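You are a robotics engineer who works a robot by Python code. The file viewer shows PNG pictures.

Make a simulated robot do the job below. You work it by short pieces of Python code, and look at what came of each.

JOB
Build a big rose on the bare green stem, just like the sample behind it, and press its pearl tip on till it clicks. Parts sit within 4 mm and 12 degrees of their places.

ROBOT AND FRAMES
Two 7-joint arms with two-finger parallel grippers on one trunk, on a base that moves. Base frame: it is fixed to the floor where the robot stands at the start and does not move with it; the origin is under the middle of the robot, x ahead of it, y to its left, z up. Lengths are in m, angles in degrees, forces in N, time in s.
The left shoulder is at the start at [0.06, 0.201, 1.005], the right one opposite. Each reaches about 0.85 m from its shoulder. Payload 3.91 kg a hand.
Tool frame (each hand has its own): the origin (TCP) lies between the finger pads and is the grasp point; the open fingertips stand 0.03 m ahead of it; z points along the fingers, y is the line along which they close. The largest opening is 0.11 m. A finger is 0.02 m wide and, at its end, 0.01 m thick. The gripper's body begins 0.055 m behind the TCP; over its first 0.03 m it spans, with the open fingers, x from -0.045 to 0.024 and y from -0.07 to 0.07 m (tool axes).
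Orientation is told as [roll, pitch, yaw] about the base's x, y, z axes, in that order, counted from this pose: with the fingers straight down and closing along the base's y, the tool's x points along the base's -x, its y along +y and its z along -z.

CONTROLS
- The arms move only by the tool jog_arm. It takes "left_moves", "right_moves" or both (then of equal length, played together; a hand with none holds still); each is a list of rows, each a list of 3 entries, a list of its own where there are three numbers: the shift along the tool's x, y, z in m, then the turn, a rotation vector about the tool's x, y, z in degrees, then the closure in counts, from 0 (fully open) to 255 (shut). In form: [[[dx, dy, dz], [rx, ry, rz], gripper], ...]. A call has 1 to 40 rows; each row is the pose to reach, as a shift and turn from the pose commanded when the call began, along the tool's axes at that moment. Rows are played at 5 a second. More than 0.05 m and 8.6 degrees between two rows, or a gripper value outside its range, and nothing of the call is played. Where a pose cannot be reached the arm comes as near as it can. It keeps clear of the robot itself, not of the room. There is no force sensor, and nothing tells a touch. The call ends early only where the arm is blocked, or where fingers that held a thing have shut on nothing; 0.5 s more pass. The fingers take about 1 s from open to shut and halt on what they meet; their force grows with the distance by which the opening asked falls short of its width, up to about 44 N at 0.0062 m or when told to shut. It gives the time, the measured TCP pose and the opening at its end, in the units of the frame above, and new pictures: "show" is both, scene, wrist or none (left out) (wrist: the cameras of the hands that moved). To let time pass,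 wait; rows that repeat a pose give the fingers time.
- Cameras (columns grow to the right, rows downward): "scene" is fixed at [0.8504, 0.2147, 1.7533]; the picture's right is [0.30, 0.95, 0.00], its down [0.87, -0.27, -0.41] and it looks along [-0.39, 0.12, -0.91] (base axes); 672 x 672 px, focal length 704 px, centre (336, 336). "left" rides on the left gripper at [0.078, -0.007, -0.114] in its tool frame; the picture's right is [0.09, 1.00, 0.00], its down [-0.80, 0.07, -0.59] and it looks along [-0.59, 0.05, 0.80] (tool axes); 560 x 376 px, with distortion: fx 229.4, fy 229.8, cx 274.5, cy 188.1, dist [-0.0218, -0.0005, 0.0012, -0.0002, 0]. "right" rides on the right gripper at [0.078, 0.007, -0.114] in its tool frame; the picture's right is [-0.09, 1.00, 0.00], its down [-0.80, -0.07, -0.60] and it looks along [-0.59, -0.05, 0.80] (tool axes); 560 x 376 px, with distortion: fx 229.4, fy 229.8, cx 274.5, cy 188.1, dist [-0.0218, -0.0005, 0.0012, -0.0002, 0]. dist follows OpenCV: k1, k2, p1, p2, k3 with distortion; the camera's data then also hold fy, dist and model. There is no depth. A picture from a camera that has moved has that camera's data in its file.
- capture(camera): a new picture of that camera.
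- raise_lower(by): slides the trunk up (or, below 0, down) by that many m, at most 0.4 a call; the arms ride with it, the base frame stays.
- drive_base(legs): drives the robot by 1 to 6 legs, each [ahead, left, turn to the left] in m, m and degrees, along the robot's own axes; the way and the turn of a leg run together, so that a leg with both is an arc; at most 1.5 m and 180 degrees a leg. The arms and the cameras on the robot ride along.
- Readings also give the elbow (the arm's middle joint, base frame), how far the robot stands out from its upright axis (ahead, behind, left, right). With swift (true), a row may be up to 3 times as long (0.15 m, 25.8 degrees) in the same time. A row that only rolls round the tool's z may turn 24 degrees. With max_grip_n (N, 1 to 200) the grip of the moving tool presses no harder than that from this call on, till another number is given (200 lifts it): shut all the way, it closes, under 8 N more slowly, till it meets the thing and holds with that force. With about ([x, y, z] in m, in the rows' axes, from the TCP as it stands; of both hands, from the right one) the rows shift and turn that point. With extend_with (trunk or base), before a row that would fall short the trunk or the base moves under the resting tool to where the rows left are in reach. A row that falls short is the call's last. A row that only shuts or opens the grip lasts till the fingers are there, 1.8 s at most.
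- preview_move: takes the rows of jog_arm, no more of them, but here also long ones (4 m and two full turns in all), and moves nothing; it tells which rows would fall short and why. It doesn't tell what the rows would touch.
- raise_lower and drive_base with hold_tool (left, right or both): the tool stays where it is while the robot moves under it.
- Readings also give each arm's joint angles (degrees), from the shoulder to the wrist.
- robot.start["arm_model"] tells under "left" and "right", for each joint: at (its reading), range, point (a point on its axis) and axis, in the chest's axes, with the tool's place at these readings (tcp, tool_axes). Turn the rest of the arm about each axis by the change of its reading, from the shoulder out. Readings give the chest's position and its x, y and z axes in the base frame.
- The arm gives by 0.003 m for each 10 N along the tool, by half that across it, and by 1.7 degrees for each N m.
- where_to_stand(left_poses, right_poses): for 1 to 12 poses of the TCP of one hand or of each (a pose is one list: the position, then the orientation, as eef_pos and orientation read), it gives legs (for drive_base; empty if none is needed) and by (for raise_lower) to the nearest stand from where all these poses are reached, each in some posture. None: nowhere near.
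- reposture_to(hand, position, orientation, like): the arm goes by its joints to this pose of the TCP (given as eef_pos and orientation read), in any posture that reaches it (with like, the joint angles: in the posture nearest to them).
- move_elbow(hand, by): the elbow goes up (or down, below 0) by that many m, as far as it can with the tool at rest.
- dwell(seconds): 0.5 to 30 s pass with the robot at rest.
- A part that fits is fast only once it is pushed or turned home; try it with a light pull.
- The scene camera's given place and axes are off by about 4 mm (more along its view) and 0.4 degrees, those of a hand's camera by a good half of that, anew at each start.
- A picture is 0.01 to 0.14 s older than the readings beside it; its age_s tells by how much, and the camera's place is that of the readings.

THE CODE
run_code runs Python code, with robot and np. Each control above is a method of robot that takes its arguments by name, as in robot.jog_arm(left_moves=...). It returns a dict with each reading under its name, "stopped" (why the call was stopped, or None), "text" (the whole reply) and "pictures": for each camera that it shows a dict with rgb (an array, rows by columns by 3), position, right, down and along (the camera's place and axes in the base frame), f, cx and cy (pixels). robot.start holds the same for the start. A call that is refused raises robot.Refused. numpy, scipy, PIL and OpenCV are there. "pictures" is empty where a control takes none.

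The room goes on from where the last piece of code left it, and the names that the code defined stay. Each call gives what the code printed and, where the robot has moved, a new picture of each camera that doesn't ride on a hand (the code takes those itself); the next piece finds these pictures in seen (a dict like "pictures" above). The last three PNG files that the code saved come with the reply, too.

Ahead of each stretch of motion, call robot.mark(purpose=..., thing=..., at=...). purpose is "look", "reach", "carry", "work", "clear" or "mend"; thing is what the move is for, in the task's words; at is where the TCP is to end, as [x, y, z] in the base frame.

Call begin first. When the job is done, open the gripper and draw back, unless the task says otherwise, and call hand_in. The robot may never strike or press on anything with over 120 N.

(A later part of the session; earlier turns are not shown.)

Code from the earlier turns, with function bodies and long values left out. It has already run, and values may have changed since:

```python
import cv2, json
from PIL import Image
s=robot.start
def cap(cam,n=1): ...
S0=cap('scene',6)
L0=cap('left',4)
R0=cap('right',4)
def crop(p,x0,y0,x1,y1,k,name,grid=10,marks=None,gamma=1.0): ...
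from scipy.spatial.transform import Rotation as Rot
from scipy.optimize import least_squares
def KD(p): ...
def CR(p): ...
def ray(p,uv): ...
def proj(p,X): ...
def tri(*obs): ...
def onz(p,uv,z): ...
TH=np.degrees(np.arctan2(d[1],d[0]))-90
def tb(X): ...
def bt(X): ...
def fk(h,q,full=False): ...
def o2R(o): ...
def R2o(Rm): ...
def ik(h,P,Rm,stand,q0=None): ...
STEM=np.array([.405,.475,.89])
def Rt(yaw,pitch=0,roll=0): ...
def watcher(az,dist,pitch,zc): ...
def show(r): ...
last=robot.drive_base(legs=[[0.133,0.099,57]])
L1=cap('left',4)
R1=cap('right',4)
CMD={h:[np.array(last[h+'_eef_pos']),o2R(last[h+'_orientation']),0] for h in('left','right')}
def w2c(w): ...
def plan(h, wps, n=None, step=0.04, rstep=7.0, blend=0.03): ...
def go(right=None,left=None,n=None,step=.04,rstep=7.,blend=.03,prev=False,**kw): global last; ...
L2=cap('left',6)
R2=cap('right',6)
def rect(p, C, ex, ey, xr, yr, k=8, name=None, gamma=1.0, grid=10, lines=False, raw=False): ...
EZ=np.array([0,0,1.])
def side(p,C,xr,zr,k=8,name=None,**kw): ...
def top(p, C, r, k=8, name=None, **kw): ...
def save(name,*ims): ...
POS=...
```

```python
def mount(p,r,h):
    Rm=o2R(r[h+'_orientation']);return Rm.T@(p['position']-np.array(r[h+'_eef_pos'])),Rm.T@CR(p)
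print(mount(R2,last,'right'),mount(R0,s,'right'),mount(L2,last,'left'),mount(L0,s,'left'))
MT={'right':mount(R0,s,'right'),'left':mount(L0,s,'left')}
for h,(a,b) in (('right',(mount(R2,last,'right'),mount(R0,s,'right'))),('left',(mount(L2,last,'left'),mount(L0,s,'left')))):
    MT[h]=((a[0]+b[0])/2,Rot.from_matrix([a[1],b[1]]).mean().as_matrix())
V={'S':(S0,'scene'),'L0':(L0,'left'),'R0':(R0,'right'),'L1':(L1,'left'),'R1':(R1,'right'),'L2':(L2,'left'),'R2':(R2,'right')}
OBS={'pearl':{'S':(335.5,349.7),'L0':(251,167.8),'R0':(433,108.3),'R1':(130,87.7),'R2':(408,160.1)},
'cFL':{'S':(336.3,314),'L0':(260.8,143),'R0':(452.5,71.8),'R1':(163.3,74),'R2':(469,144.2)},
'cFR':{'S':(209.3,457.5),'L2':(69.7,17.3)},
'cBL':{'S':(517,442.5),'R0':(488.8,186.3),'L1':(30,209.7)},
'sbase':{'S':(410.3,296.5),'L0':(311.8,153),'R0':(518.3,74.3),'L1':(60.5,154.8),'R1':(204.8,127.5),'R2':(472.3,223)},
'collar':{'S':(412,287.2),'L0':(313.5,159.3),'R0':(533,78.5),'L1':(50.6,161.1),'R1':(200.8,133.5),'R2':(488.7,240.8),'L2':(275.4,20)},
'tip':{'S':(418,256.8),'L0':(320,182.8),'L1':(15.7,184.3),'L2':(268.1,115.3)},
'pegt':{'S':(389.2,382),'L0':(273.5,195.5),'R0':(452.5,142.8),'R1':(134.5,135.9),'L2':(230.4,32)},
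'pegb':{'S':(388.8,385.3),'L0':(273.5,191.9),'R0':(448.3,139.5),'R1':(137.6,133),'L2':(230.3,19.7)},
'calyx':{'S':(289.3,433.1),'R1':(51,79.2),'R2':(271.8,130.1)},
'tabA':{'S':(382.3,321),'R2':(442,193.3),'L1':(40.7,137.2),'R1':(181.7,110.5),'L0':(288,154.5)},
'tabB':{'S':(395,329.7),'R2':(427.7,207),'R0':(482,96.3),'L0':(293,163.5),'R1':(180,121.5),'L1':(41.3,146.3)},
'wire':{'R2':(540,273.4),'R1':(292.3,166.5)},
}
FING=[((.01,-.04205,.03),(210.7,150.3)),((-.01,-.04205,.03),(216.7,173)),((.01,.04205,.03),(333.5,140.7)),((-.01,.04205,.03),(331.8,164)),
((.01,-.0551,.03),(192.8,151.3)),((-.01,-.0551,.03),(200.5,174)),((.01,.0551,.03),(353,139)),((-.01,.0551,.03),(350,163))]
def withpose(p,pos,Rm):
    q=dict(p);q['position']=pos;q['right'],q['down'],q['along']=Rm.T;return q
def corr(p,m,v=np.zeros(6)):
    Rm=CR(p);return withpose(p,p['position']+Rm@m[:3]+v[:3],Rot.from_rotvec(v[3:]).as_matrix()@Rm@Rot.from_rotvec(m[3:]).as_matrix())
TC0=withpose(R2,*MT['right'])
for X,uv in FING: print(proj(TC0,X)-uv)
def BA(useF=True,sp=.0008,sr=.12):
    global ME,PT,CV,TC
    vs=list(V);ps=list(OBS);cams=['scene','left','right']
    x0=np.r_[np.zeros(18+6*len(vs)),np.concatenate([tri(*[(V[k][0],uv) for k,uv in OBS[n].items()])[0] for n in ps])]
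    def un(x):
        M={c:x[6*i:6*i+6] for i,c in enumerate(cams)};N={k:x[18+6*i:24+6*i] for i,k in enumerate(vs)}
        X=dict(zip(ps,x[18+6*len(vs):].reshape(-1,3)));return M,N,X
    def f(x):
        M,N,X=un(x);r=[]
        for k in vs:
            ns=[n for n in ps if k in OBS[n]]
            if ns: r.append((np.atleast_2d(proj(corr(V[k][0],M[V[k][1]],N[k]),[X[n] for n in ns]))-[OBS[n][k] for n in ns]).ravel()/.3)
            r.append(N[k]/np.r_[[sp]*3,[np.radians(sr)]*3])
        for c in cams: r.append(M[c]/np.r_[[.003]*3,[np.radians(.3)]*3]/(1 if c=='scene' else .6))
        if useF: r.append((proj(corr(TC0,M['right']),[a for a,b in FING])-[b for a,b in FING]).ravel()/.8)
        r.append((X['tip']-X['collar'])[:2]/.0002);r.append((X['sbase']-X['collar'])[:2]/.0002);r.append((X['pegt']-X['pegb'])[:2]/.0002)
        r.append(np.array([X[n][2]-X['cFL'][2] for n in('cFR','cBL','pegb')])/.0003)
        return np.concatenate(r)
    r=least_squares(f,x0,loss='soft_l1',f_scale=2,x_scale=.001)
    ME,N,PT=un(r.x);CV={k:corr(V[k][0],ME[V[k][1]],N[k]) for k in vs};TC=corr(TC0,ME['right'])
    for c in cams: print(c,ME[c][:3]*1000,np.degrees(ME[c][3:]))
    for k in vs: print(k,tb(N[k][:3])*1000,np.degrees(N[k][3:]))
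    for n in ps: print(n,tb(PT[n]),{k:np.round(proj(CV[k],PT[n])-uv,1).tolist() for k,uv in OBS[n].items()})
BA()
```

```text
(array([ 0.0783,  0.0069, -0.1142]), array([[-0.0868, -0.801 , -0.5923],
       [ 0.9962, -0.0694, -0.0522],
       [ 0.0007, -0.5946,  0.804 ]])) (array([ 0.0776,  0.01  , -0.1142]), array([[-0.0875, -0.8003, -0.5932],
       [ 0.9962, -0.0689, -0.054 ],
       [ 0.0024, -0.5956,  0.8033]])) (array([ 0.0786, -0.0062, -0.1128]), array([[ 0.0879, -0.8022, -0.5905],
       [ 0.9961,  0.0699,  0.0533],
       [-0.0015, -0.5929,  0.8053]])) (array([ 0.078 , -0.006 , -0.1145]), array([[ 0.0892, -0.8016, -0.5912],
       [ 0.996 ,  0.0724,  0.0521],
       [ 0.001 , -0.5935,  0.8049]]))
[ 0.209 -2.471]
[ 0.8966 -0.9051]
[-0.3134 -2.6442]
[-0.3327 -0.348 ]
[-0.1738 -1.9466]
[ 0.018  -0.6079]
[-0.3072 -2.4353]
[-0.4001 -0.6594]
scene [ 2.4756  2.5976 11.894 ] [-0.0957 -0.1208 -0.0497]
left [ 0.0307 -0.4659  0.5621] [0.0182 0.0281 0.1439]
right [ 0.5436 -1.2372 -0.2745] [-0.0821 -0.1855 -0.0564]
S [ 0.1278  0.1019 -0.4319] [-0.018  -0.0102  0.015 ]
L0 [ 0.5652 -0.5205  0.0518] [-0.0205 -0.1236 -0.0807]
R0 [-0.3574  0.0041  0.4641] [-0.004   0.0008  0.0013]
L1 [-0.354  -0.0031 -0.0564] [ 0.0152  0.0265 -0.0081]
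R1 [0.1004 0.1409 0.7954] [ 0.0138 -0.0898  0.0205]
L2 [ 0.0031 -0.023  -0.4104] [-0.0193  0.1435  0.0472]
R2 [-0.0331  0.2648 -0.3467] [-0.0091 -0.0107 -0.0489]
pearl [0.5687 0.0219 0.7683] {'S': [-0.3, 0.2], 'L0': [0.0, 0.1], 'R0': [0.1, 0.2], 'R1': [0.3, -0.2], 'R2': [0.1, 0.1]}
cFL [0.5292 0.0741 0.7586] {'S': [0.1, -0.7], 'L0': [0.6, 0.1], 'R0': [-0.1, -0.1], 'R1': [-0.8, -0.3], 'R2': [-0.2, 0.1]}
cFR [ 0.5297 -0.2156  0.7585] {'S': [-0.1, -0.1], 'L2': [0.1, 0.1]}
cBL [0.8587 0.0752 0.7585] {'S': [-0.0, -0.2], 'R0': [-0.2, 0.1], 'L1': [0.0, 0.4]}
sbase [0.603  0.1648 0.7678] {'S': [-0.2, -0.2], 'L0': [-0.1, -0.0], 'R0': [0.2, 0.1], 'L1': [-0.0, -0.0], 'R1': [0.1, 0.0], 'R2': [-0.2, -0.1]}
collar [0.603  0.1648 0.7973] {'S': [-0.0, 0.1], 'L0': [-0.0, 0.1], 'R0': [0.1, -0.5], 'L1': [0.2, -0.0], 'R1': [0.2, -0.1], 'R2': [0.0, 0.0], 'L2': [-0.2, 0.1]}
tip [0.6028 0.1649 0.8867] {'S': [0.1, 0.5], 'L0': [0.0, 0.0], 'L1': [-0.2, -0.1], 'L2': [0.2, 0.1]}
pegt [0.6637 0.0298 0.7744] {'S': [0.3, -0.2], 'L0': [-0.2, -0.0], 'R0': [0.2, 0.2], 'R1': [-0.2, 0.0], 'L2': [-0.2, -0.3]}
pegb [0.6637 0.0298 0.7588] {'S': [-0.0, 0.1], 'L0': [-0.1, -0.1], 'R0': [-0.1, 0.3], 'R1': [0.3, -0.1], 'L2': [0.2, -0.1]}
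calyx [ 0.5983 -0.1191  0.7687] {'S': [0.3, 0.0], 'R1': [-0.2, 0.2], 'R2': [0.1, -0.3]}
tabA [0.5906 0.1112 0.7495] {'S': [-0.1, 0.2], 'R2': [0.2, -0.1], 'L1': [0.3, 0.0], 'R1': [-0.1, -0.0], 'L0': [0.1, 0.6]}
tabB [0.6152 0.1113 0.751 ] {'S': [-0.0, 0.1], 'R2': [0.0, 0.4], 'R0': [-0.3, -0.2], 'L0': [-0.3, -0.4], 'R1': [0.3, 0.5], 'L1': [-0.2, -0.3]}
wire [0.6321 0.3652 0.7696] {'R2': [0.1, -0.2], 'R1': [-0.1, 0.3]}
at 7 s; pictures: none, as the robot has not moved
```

```python
MT['right']=(np.array([.078,.007,-.114]),MT['right'][1]);MT['left']=(np.array([.078,-.007,-.114]),MT['left'][1])
def tcp_of(p,h='right'):
    Rm=CR(p)@MT[h][1].T;return p['position']-Rm@MT[h][0],Rm
for n,p,h in(('R0',R0,'right'),('R1',R1,'right'),('R2',R2,'right'),('L0',L0,'left'),('L1',L1,'left'),('L2',L2,'left')):
    P,Rm=tcp_of(p,h);print(n,P,tb(P),R2o(Rm)-[0,0,TH])
TC0=withpose(R2,*MT['right'])
BA(sp=.0004,sr=.06)
P,Rm=tcp_of(R2)
pts=[P+Rm@np.array([x,y,.03]) for x in(-.01,.01) for y in(-.052,-.042,.042,.052)]
crop(CV['L2'],110,45,170,100,14,'a.png',marks=proj(CV['L2'],pts),gamma=.7)
```

```text
R0 [0.3762 0.0389 1.0961] [ 0.3335 -0.1784  1.0961] [  0.048    0.0675 -34.0628]
R1 [0.2347 0.4833 1.0977] [0.465  0.2691 1.0977] [ 0.041   0.1734 23.5406]
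R2 [0.5573 0.2332 0.8618] [ 0.5924 -0.1188  0.8618] [-0.0481  0.0326 29.8745]
L0 [0.2448 0.3745 1.125 ] [0.4125 0.1733 1.125 ] [ -0.0695  -0.0268 -34.0062]
L1 [-0.1165  0.5533  1.1259] [0.2132 0.5237 1.1259] [-0.1037 -0.0667 23.5747]
L2 [0.28   0.4929 0.9229] [0.508  0.2516 0.9229] [ -0.2121 -72.1734 -39.6685]
scene [ 2.4602  2.2514 14.5692] [-0.0539 -0.1366 -0.0975]
left [-0.32   -0.5159  0.2163] [0.001  0.0541 0.1892]
right [ 2.0785 -1.0318 -0.7678] [-0.0575 -0.2228 -0.1525]
S [ 0.0281  0.0298 -0.1063] [-0.0038 -0.0011  0.0057]
L0 [ 0.2092 -0.2908  0.069 ] [-0.0225 -0.073  -0.0284]
R0 [-0.2376  0.0658  0.1241] [0.001 0.021 0.019]
L1 [-0.1277  0.0394 -0.0932] [0.0056 0.034  0.0028]
R1 [ 0.1208 -0.1014  0.2584] [-0.0077 -0.0619  0.0031]
L2 [-0.04    0.0589 -0.219 ] [-0.0053  0.0575  0.011 ]
R2 [ 0.0641  0.1914 -0.0281] [ 0.0136  0.0019 -0.0252]
pearl [0.5678 0.0228 0.7692] {'S': [-0.3, 0.2], 'L0': [0.1, 0.1], 'R0': [0.0, 0.2], 'R1': [0.3, -0.2], 'R2': [0.1, 0.1]}
cFL [0.5283 0.0749 0.7595] {'S': [0.1, -0.7], 'L0': [0.6, 0.1], 'R0': [-0.2, -0.2], 'R1': [-0.9, -0.3], 'R2': [-0.2, 0.1]}
cFR [ 0.5291 -0.2141  0.7594] {'S': [-0.1, -0.1], 'L2': [0.1, 0.1]}
cBL [0.8569 0.0762 0.7594] {'S': [-0.1, -0.2], 'R0': [-0.2, 0.2], 'L1': [0.1, 0.4]}
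sbase [0.6019 0.1654 0.7686] {'S': [-0.2, -0.2], 'L0': [-0.1, 0.0], 'R0': [0.3, 0.0], 'L1': [-0.0, -0.1], 'R1': [0.0, 0.0], 'R2': [-0.3, -0.0]}
collar [0.6019 0.1654 0.7981] {'S': [-0.0, 0.1], 'L0': [-0.1, 0.1], 'R0': [0.1, -0.5], 'L1': [0.2, -0.0], 'R1': [0.1, -0.1], 'R2': [-0.0, 0.1], 'L2': [-0.2, 0.1]}
tip [0.6017 0.1654 0.8872] {'S': [0.1, 0.5], 'L0': [-0.0, -0.0], 'L1': [-0.1, -0.1], 'L2': [0.2, 0.1]}
pegt [0.6626 0.0308 0.7754] {'S': [0.3, -0.2], 'L0': [-0.2, 0.0], 'R0': [0.2, 0.2], 'R1': [-0.3, 0.0], 'L2': [-0.2, -0.4]}
pegb [0.6625 0.0308 0.7598] {'S': [-0.0, 0.1], 'L0': [-0.1, -0.1], 'R0': [-0.1, 0.3], 'R1': [0.3, -0.1], 'L2': [0.2, -0.2]}
calyx [ 0.5975 -0.118   0.7699] {'S': [0.3, 0.1], 'R1': [-0.3, 0.3], 'R2': [0.1, -0.3]}
tabA [0.5895 0.112  0.7504] {'S': [-0.1, 0.2], 'R2': [0.2, -0.1], 'L1': [0.3, 0.0], 'R1': [-0.1, 0.0], 'L0': [0.1, 0.6]}
tabB [0.6141 0.1121 0.7518] {'S': [-0.0, 0.1], 'R2': [0.0, 0.4], 'R0': [-0.3, -0.3], 'L0': [-0.3, -0.3], 'R1': [0.3, 0.5], 'L1': [-0.2, -0.3]}
wire [0.6306 0.3656 0.7702] {'R2': [0.1, -0.2], 'R1': [-0.1, 0.3]}
at 7 s; pictures: a.png
```

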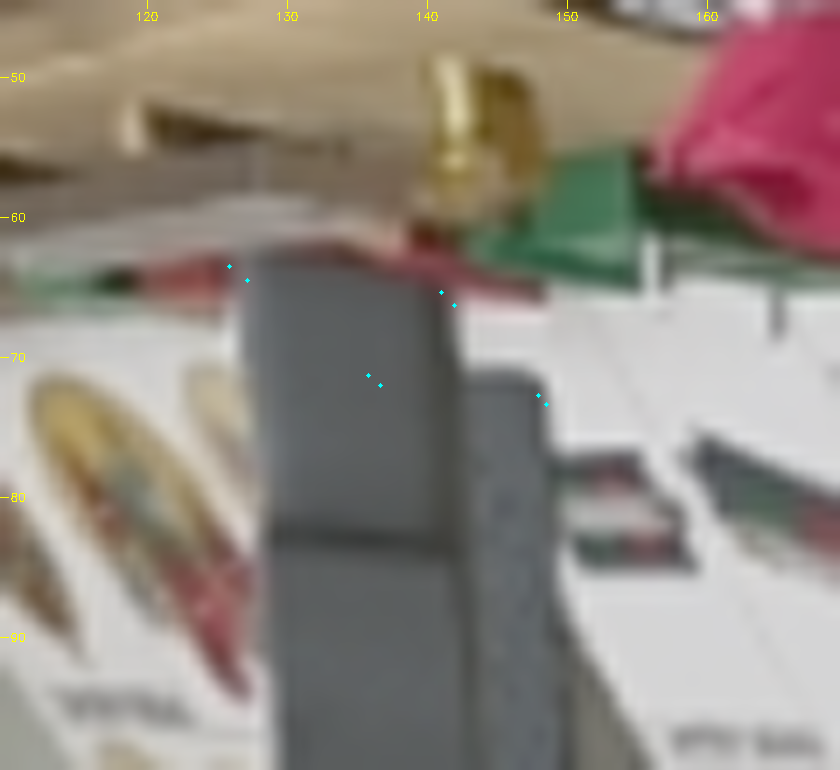

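```python
CMD['right'][0],CMD['right'][1]=tcp_of(R2)
def az(a): return bt([np.cos(np.radians(a)),np.sin(np.radians(a)),0])
G=PT['calyx'].copy();G[2]=.805;G+=.0005*az(310)
robot.mark(purpose='reach',thing='green calyx',at=[G[0],G[1],.796])
go(right=[(G,Rt(40),52)],step=.02)
def look(n=4):
    global Lc,Rc,Sc,Rraw,Lraw,TP,TR
    Lraw=cap('left',n);Rraw=cap('right',n);Sc=dict(CV['S']);Sc['rgb']=cap('scene',2)['rgb']
    Lc=dict(CV['L2']);Lc['rgb']=Lraw['rgb'];Rc=corr(Rraw,ME['right']);TP,TR=tcp_of(Rraw)
    print('cam tcp',tb(TP),'vs cmd',1000*tb(TP-CMD['right'][0]),R2o(TR)-[0,0,TH],'| left cam moved',1000*tb(Lraw['position']-L2['position']))
look()
V['R3']=(Rraw,'right')
crop(Rc,130,60,430,230,4.5,'a.png',grid=20)
w=last['right_gripper_width']/2
pts=[TP+TR@np.array([x,y,.03]) for x in(-.01,.01) for y in(-w-.01,-w,w,w+.01)]
crop(Lc,90,0,190,70,12,'b.png',marks=proj(Lc,pts),gamma=.7)
crop(Rc,0,0,560,376,2.5,'c.png',grid=50)
print(proj(Rc,PT['calyx']))
```

```text
rows 4 stopped None t 8.8 chest [0.067, 0.1473, 1.0057]
right at [ 0.5987 -0.1186  0.8024] err mm [ 0.8815 -0.2679 -2.6   ] ori [ 0.3    -0.3    39.6559] w 0.0869 [5.0, 25.9, -29.1, 119.8, -10.1, 27.1, -38.2]
cam tcp [ 0.5989 -0.1178  0.8034] vs cmd [ 1.0842  0.5237 -1.5657] [ 0.2019 -0.2623 39.77  ] | left cam moved [ 0.1388  0.0269 -0.1   ]
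[273.4375 153.1993]
at 9 s; pictures: scene, a.png, b.png, c.png
```

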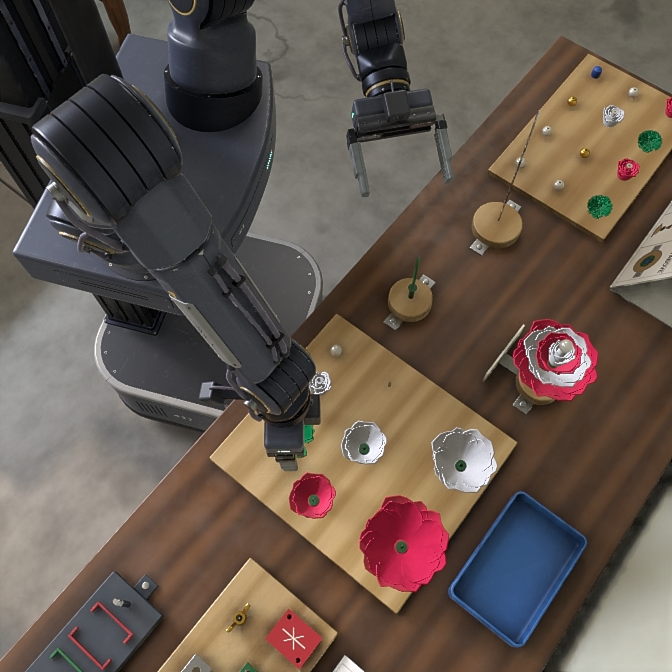

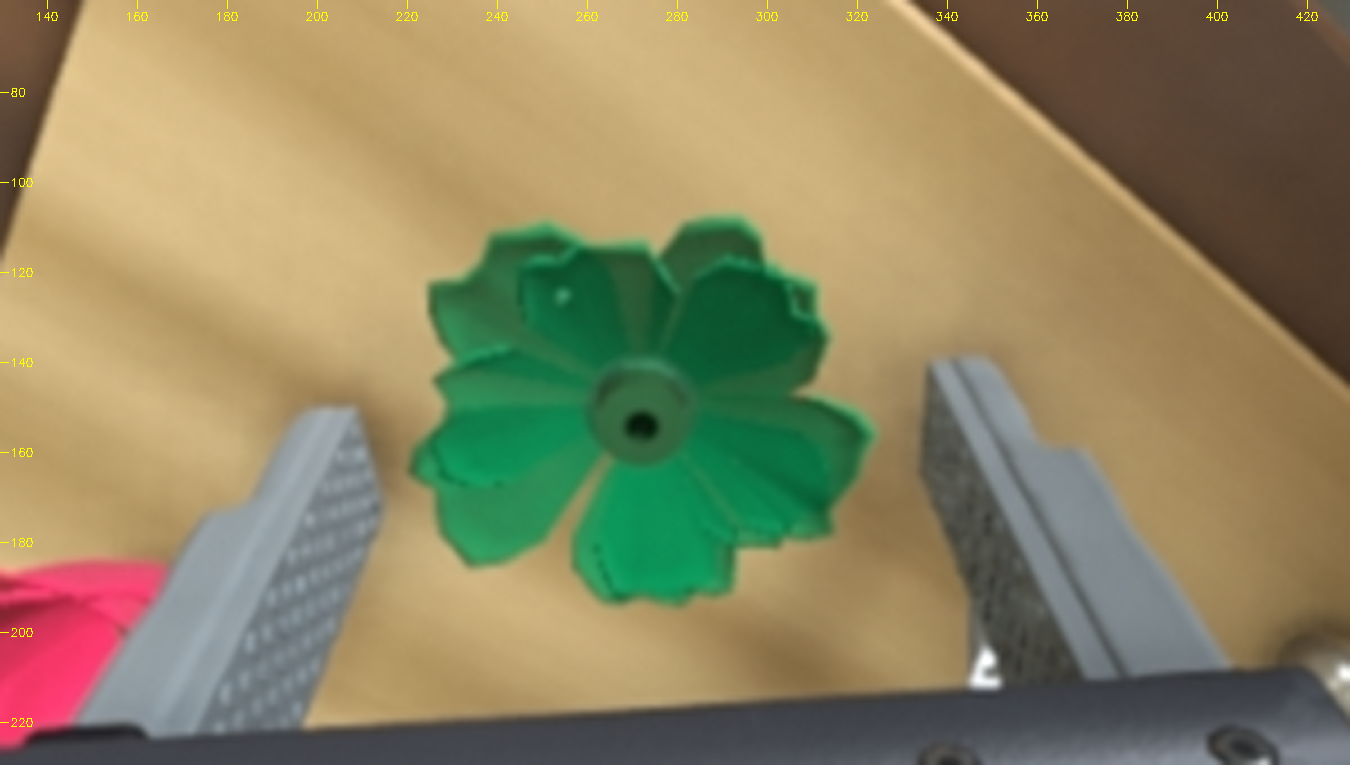

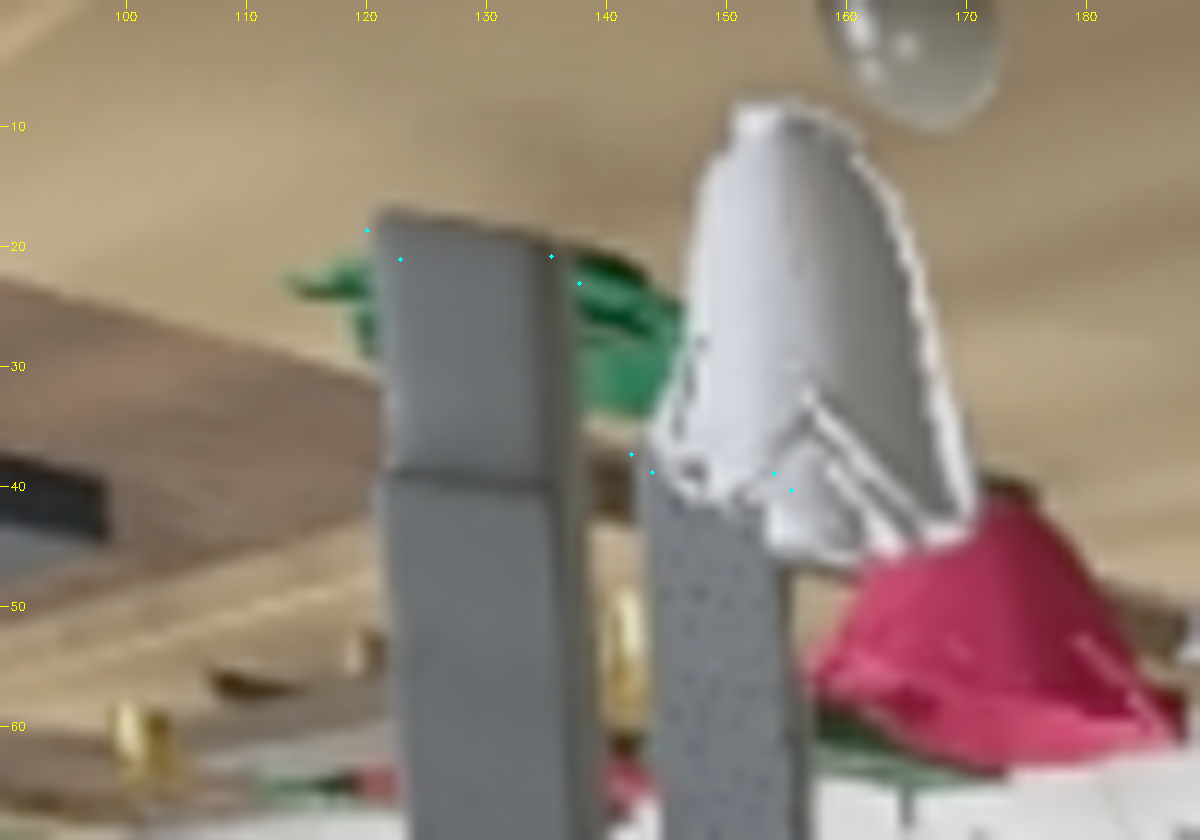

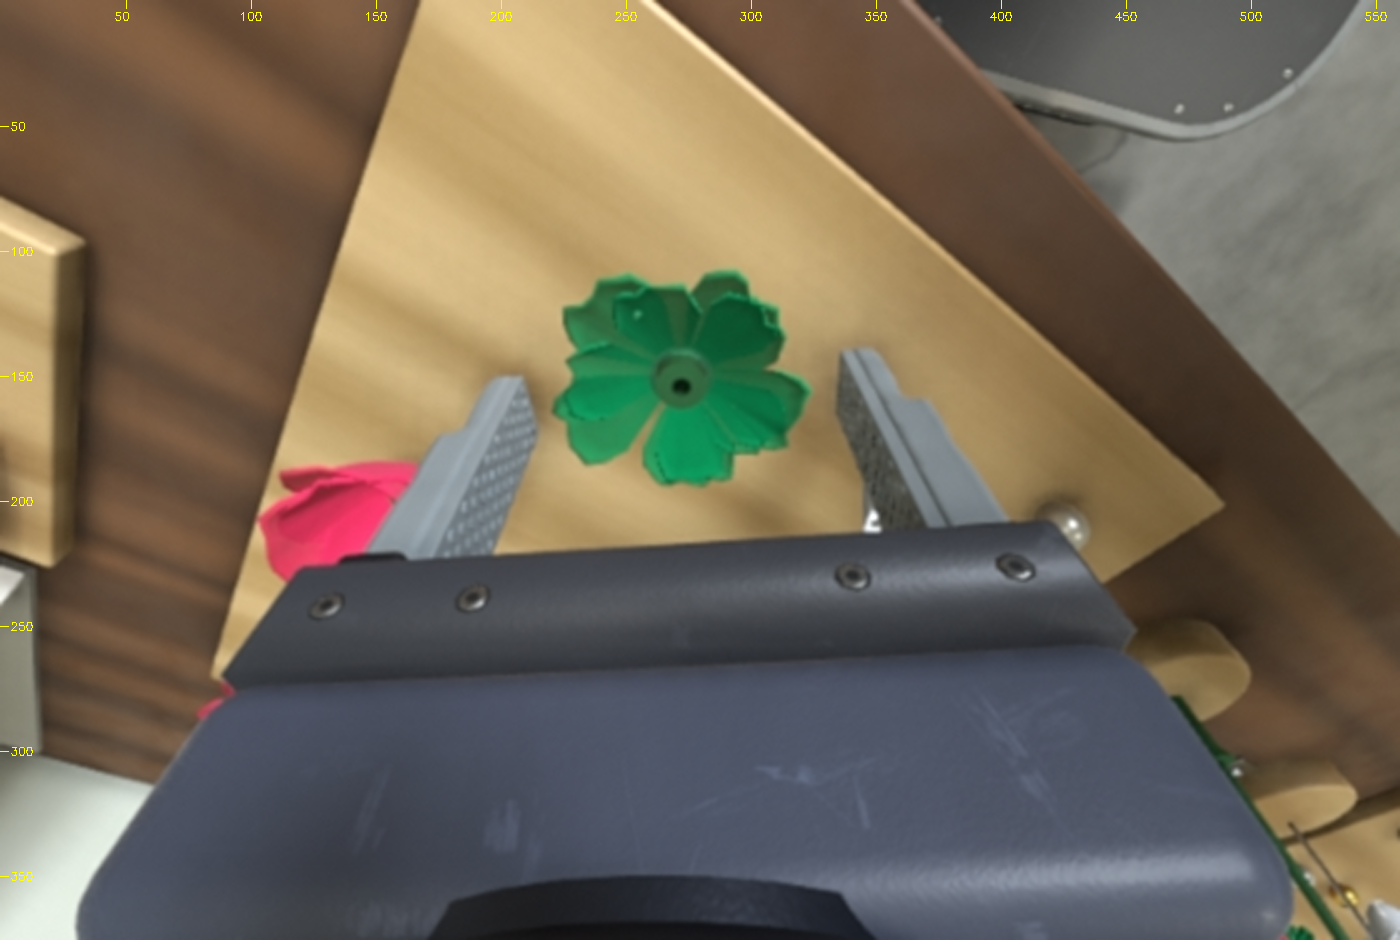

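```python
R3=Rraw
G=CMD['right'][0]+.0006*az(310)-[0,0,.007]
go(right=[(G,None,60)],n=2)
def grip(g,**kw):
    global last
    last=robot.jog_arm(right_moves=[[[0,0,0],[0,0,0],g]],**kw);CMD['right'][2]=g
    print('grip',last['right_gripper_width'],last['stopped'],tb(last['right_eef_pos']),last['time_s'])
grip(255,max_grip_n=10)
look()
crop(Rc,170,90,380,220,6,'a.png',grid=20)
crop(Lc,90,0,190,70,10,'b.png',gamma=.7)
print(proj(Rc,PT['calyx']))
R4=Rraw
```

```text
rows 2 stopped None t 9.7 chest [0.067, 0.1473, 1.0057]
right at [ 0.5984 -0.1202  0.7956] err mm [ 0.1533 -1.3871 -2.4   ] ori [ 0.3    -0.3    40.1559] w 0.0839 [6.0, 27.0, -28.5, 119.6, -9.8, 26.2, -38.8]
grip 0.0651 None [ 0.5979 -0.1202  0.7954] 11.6
cam tcp [ 0.5986 -0.1185  0.7967] vs cmd [ 0.4166  0.2562 -1.2555] [ 0.2127  0.0958 40.0115] | left cam moved [ 0.056   0.0829 -0.1   ]
[274.0252 158.8143]
at 12 s; pictures: scene, a.png, b.png
```

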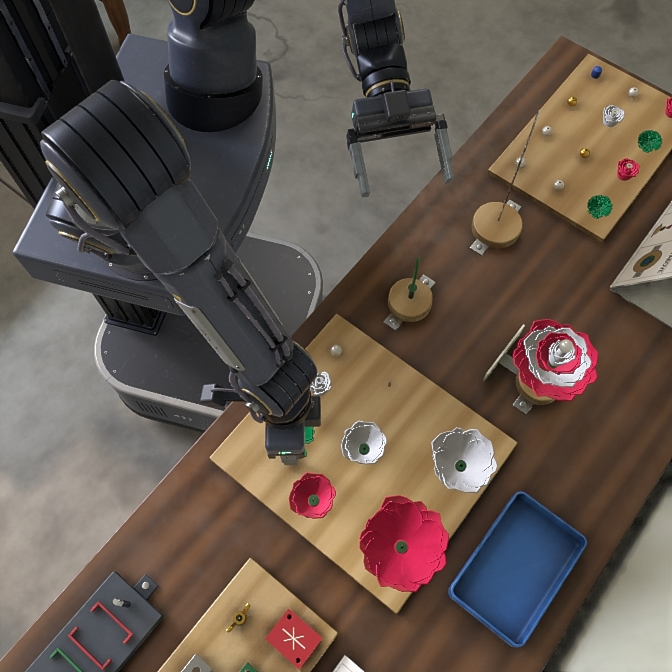

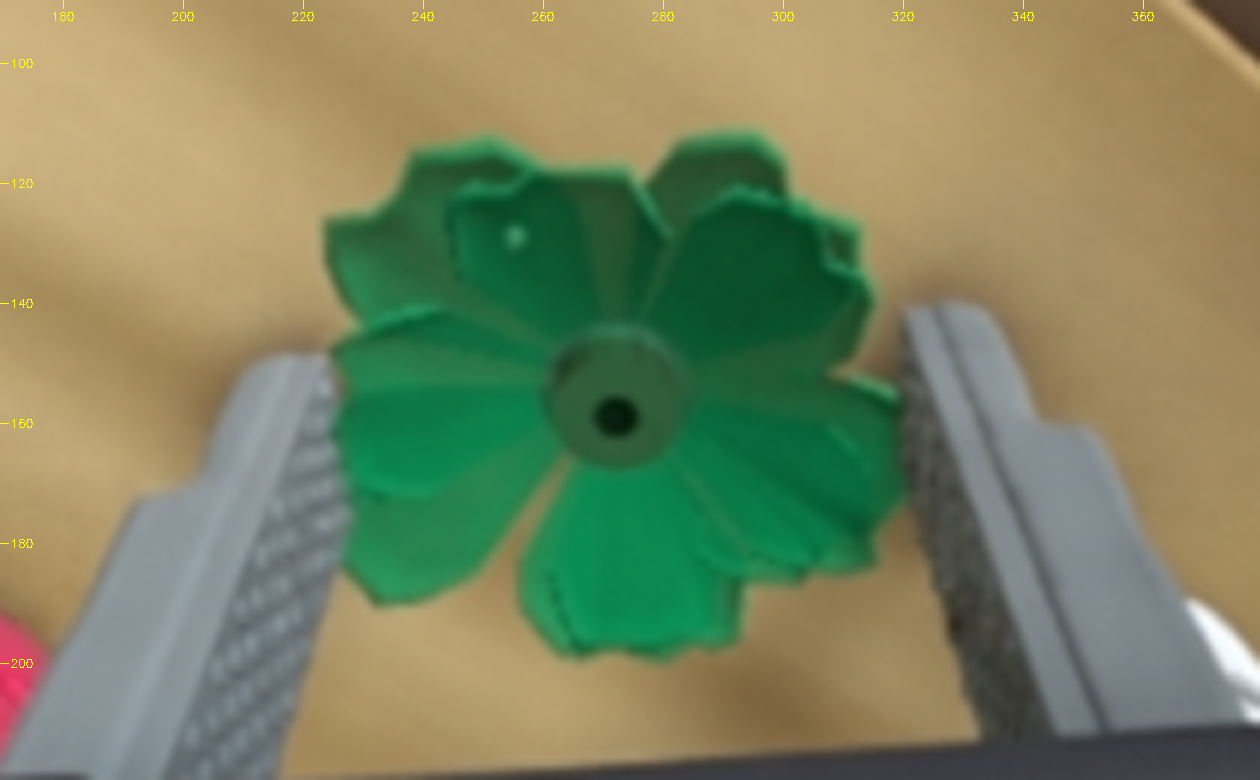

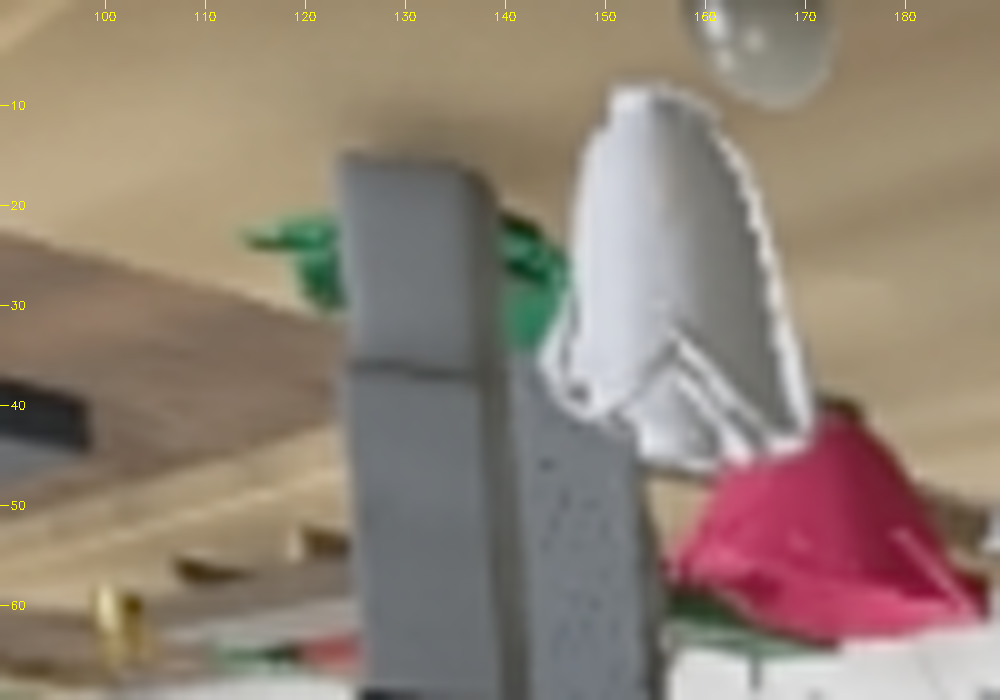

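```python
ST=PT['tip'].copy();ST[:2]=PT['collar'][:2]
G0=CMD['right'][0].copy()
H=G0+np.r_[ST[:2]-PT['calyx'][:2],0];H[2]=.932
robot.mark(purpose='carry',thing='green calyx onto the stem',at=[H[0],H[1],.842])
go(right=[(G0+[0,0,.075],None,None),(H+bt([0,-.09,.008]),None,None),(H,None,None)],step=.03,blend=.03)
look(6)
R5=Rraw
crop(Rc,170,60,380,220,6,'a.png',grid=20,marks=[proj(Rc,PT[n]) for n in('tip','collar','sbase','tabA','tabB')])
side(Lc,ST,(-50,50),(860,930),12,'b.png',lines=True,gamma=.7)
crop(Sc,370,200,470,335,8,'c.png')
```

```text
rows 15 stopped None t 15.2 chest [0.0672, 0.1469, 1.0045]
right at [0.6023 0.1639 0.9309] err mm [-0.2655 -0.6595 -1.1   ] ori [ 0.4    -0.3    39.8559] w 0.0651 [-32.8, 32.1, -20.4, 98.1, -10.0, 56.7, 4.3]
cam tcp [0.6016 0.1636 0.9322] vs cmd [-1.0046 -0.9857  0.1636] [ 0.4758 -0.3785 39.9213] | left cam moved [-0.1635  0.4725 -0.2   ]
at 15 s; pictures: scene, a.png, b.png, c.png
```

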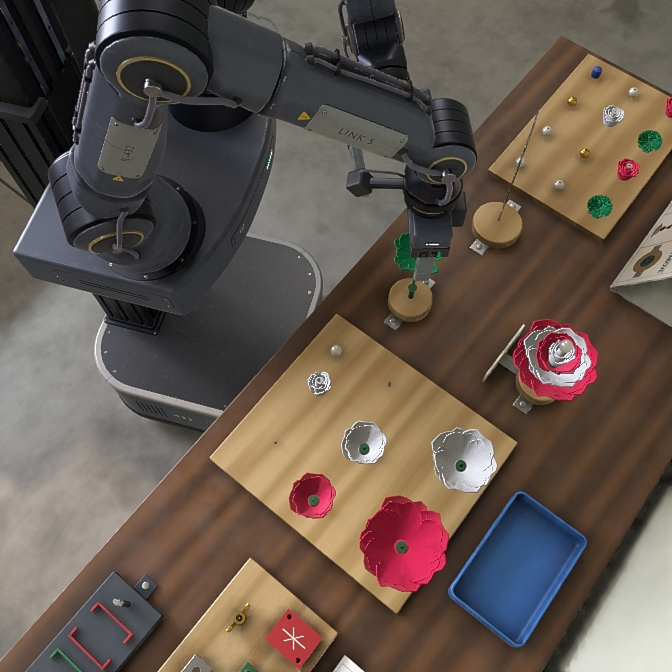

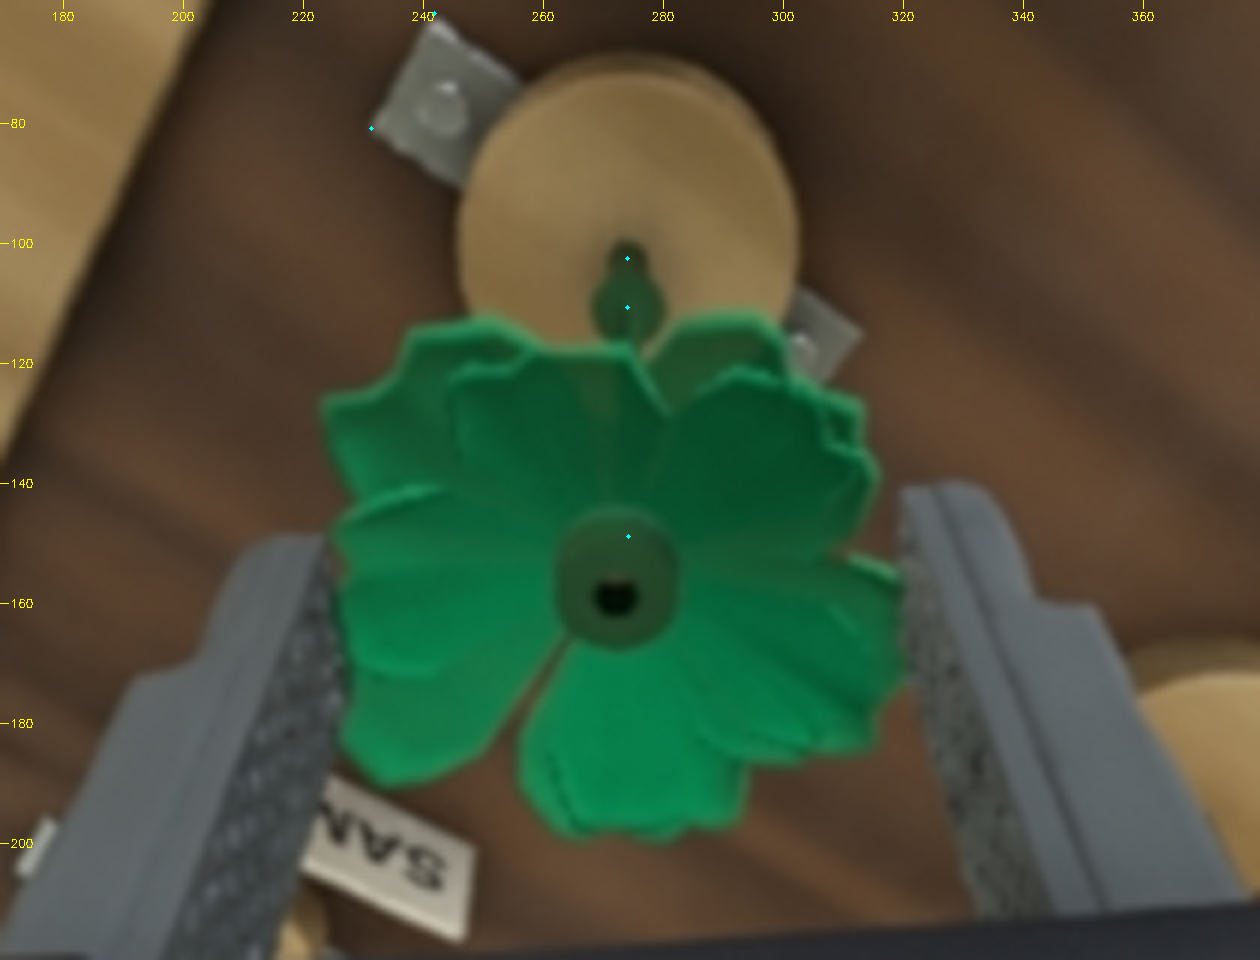

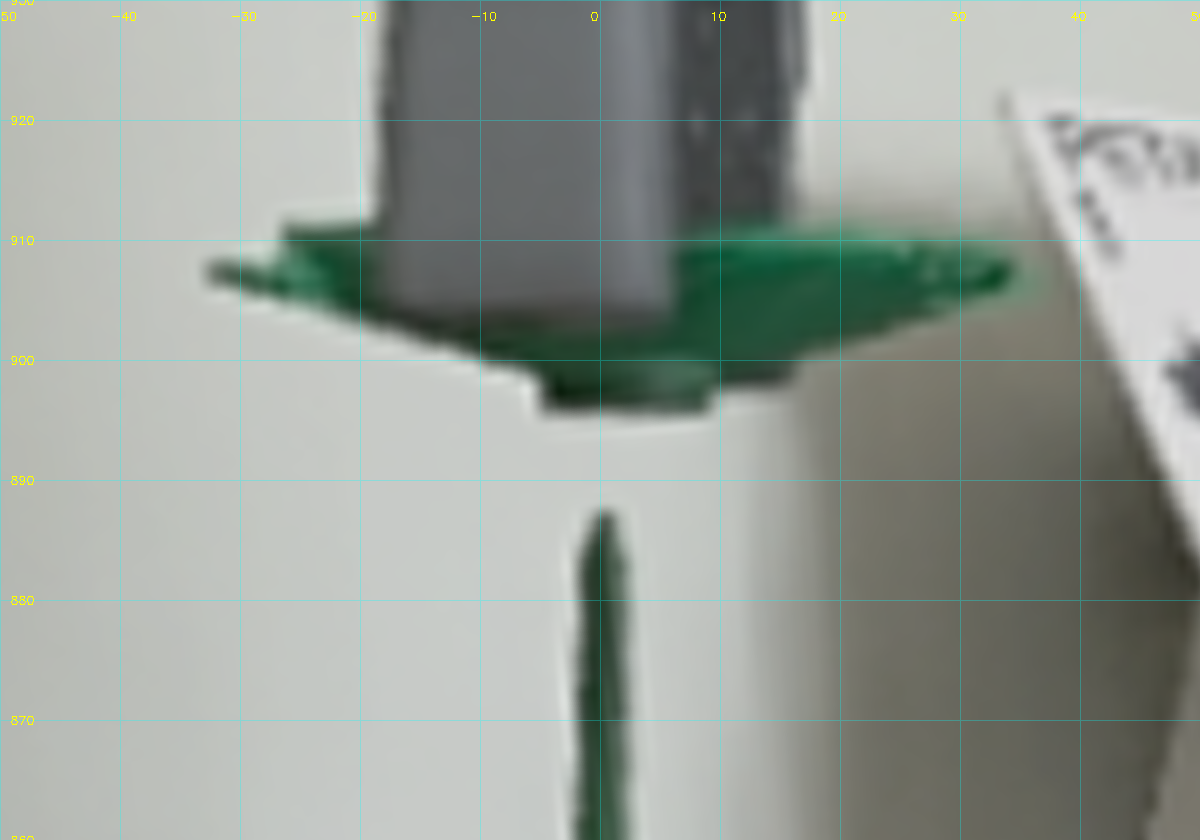

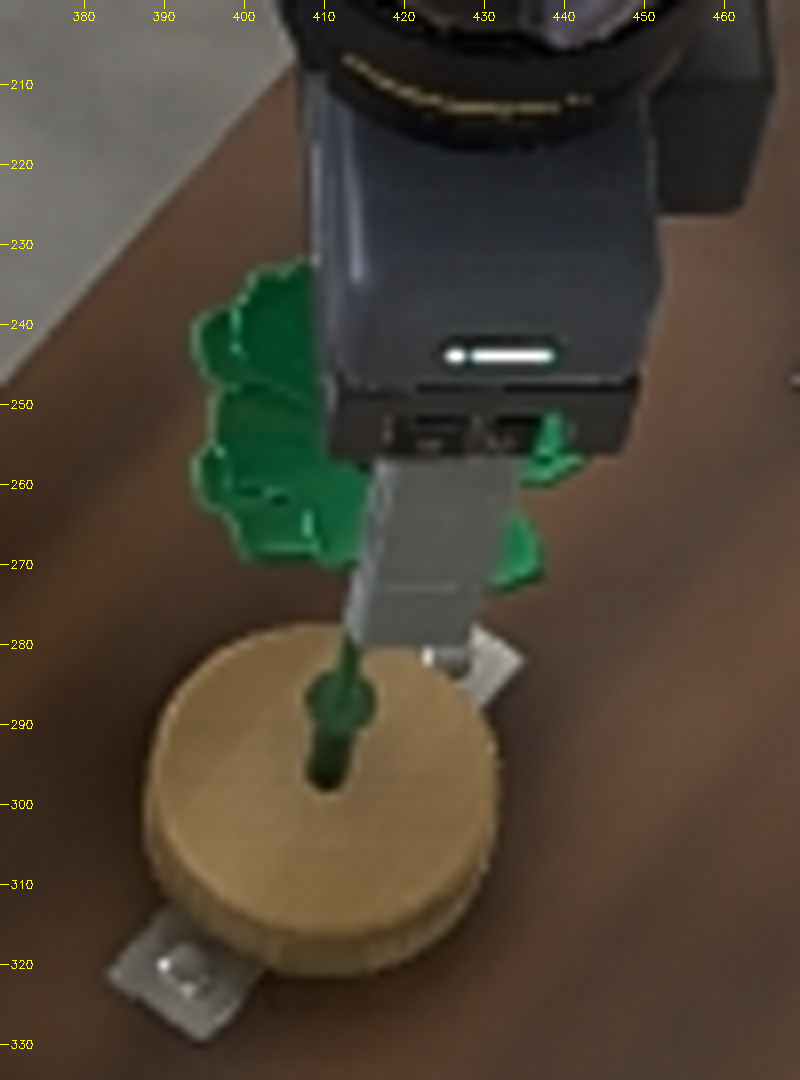

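```python
dW=ST-CV['L2']['position'];dW[2]=0;dW/=np.linalg.norm(dW);eW=np.cross(dW,EZ)
def solve(uv,lat):
    o,d=ray(Rc,uv);t=(lat/1000-(o-ST)@eW)/(d@eW);X=o+t*d;return X
X=solve((272.2,159),1.75);print(X[2],1000*tb(X-ST),1000*tb(onz(Rc,(272.2,159),.9056)-ST))
e=X-ST;e[2]=0
go(right=[(CMD['right'][0]-e-[0,0,.006],None,None)],n=2)
look(6)
def views(uv=None,zr=(865,915),xr=(-35,35),box=(220,85,330,185),g=.7):
    a=crop(Rc,*box,7,None,grid=10,marks=[proj(Rc,PT[n]) for n in('tip','collar','sbase','tabA','tabB')],gamma=g)
    b=side(Lc,ST,xr,zr,12,lines=True,gamma=.7,grid=5);save('a.png',a,b)
views()
```

```text
0.9051973424400768 [-0.4176 -1.925  17.9689] [-0.6079 -2.0535 18.3716]
rows 2 stopped None t 16.1 chest [0.0672, 0.1469, 1.0045]
right at [0.6034 0.1656 0.9246] err mm [ 0.4365 -0.9273 -1.4   ] ori [ 0.4    -0.3    39.8559] w 0.0651 [-32.5, 33.1, -20.2, 98.0, -9.8, 55.8, 4.3]
cam tcp [0.6032 0.1664 0.9246] vs cmd [ 0.1757 -0.1361 -1.4185] [ 0.3951 -0.2395 39.9271] | left cam moved [-0.1075  0.5554 -0.2   ]
at 16 s; pictures: scene, a.png
```

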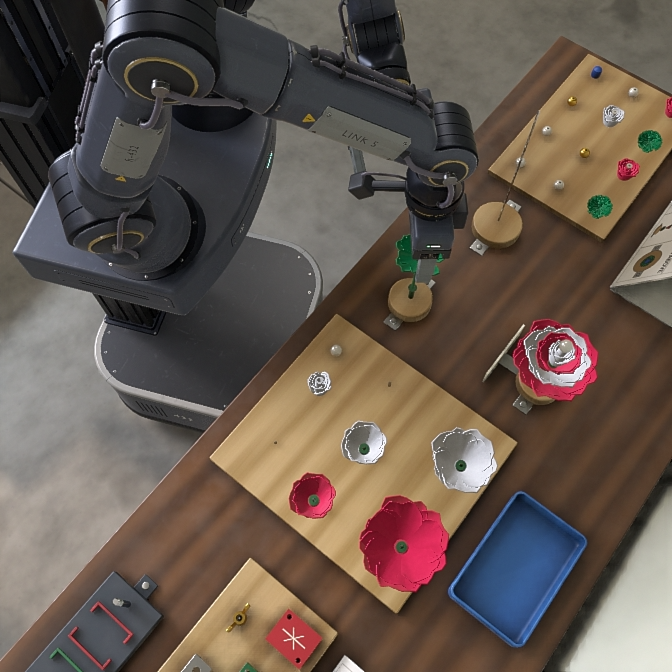

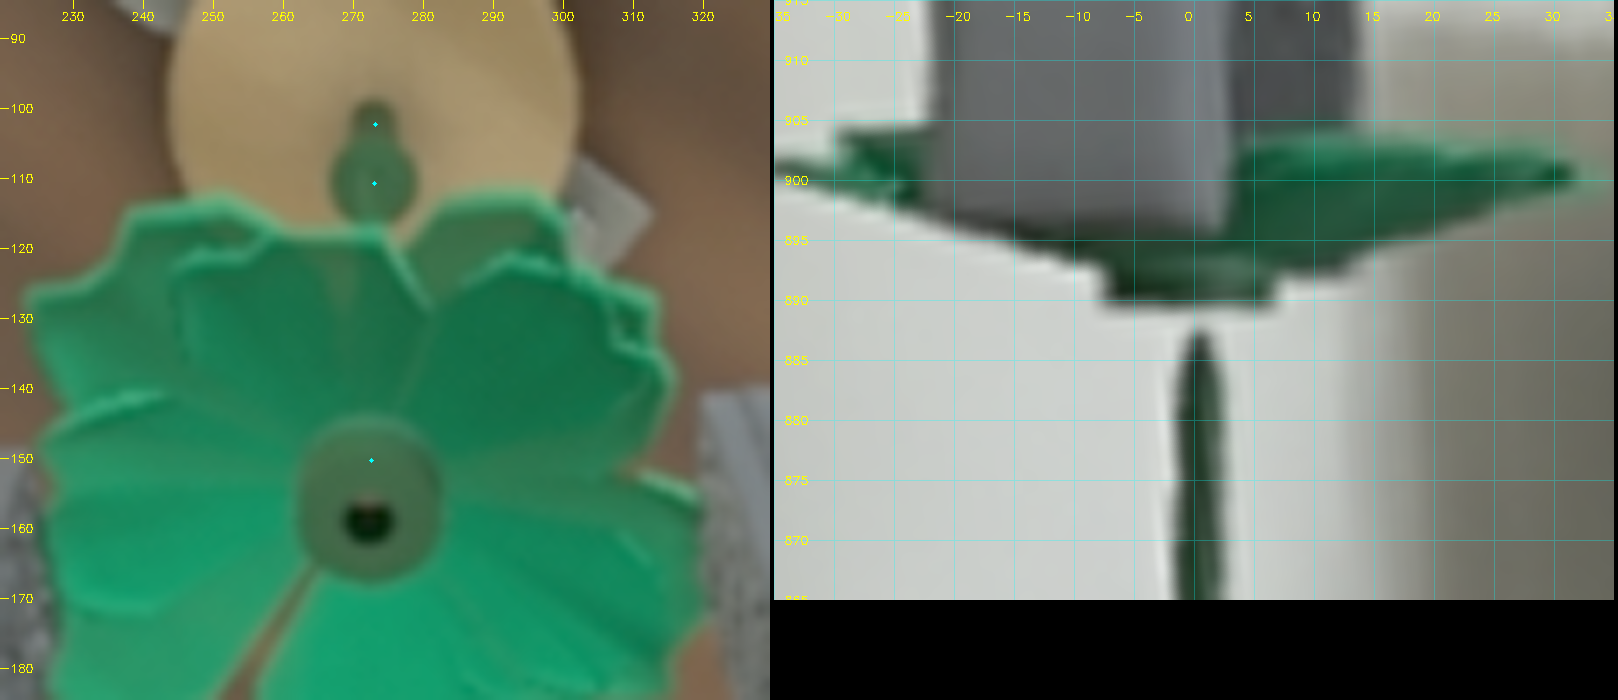

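```python
P=CMD['right'][0]+.0006*eW
go(right=[(P-[0,0,.001],None,None),(P-[0,0,.016],None,None)],n=4,blend=0)
look(4);views()
```

```text
rows 4 stopped None t 17.2 chest [0.067, 0.1467, 1.0045]
right at [0.6034 0.1665 0.91  ] err mm [0.8523 0.4781 0.    ] ori [ 0.4    -0.1    40.0559] w 0.0651 [-31.6, 34.7, -20.1, 98.9, -9.7, 53.3, 4.1]
cam tcp [0.6034 0.1666 0.9087] vs cmd [ 0.802   0.5518 -1.2868] [ 0.4144 -0.1179 40.0209] | left cam moved [-0.1635  0.4725 -0.2   ]
at 17 s; pictures: scene, a.png
```

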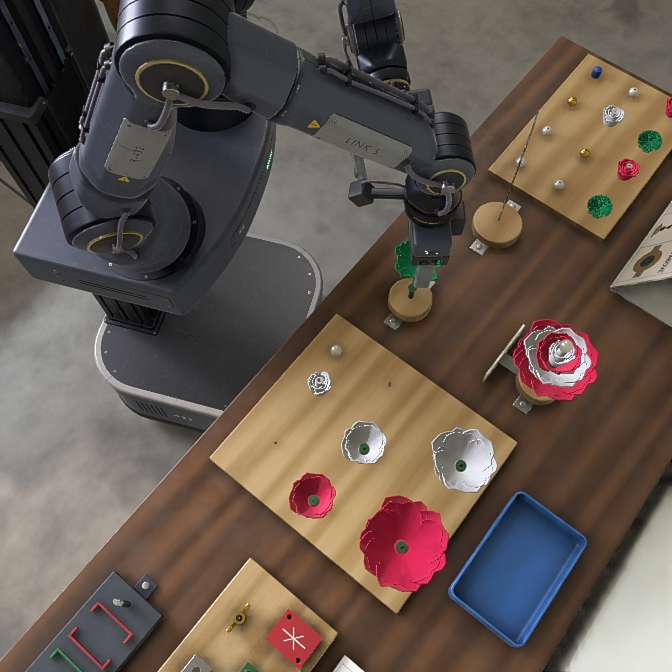

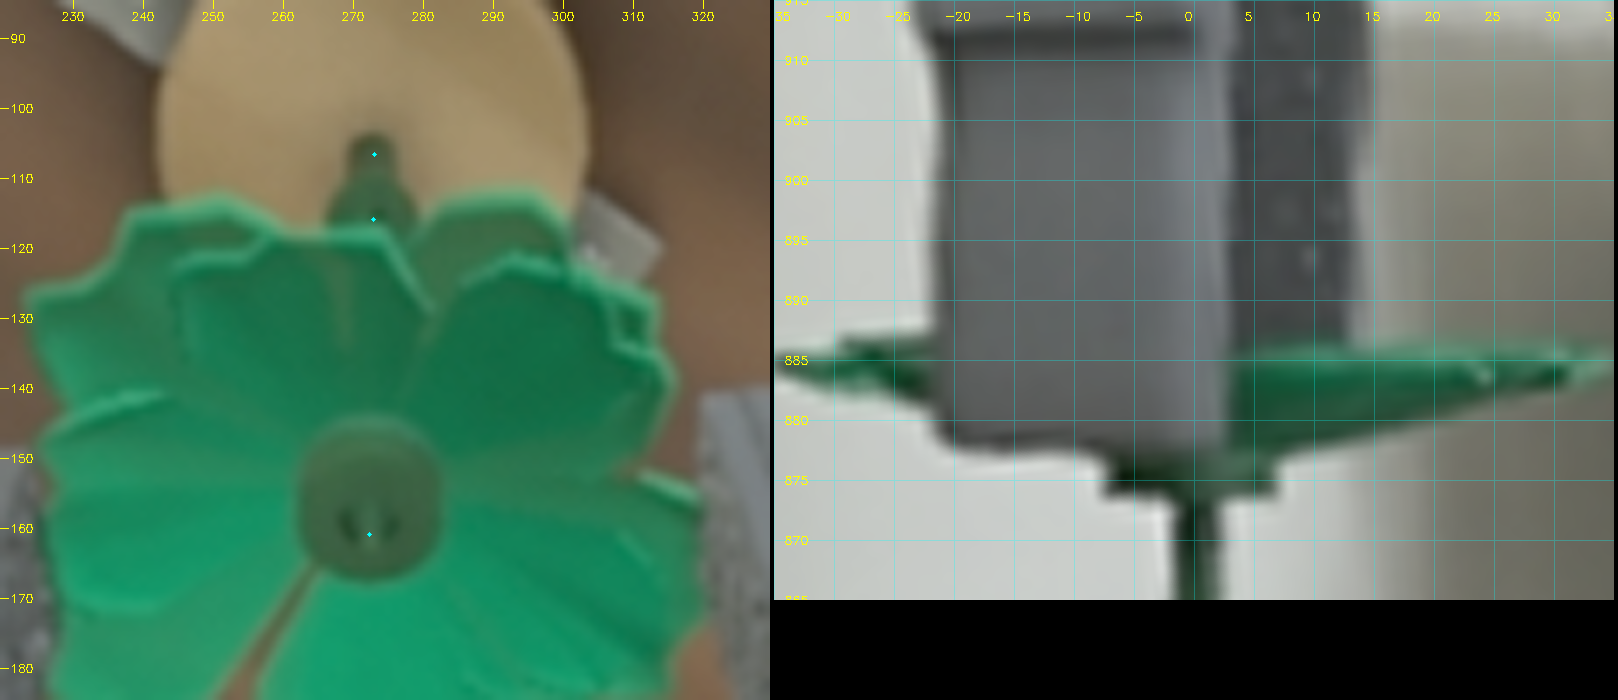

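```python
P=CMD['right'][0]+.0006*eW
go(right=[(P-[0,0,.01],None,None),(P+.0003*eW-[0,0,.071],None,None)],step=.016,blend=.005)
look(4);views(zr=(785,905),xr=(-40,40),box=(220,100,330,220))
save('b.png',top(CV['S'],POS['red']+[0,0,.029],70,7,gamma=.8),side(CV['L2'],POS['sample'],(-70,70),(780,900),5,lines=True,gamma=.7))
```

```text
rows 6 stopped None t 18.9 chest [0.0673, 0.1471, 1.0045]
right at [0.6027 0.1662 0.8384] err mm [ 0.7022  0.8158 -0.6   ] ori [ 0.2    -0.3    39.9559] w 0.0651 [-28.1, 42.5, -19.4, 102.1, -9.4, 41.8, 3.9]
cam tcp [0.6017 0.1669 0.8377] vs cmd [-0.3284  1.578  -1.3076] [ 0.456  -0.1792 39.9831] | left cam moved [-0.0246  0.4994 -0.2   ]
at 19 s; pictures: scene, a.png, b.png
```

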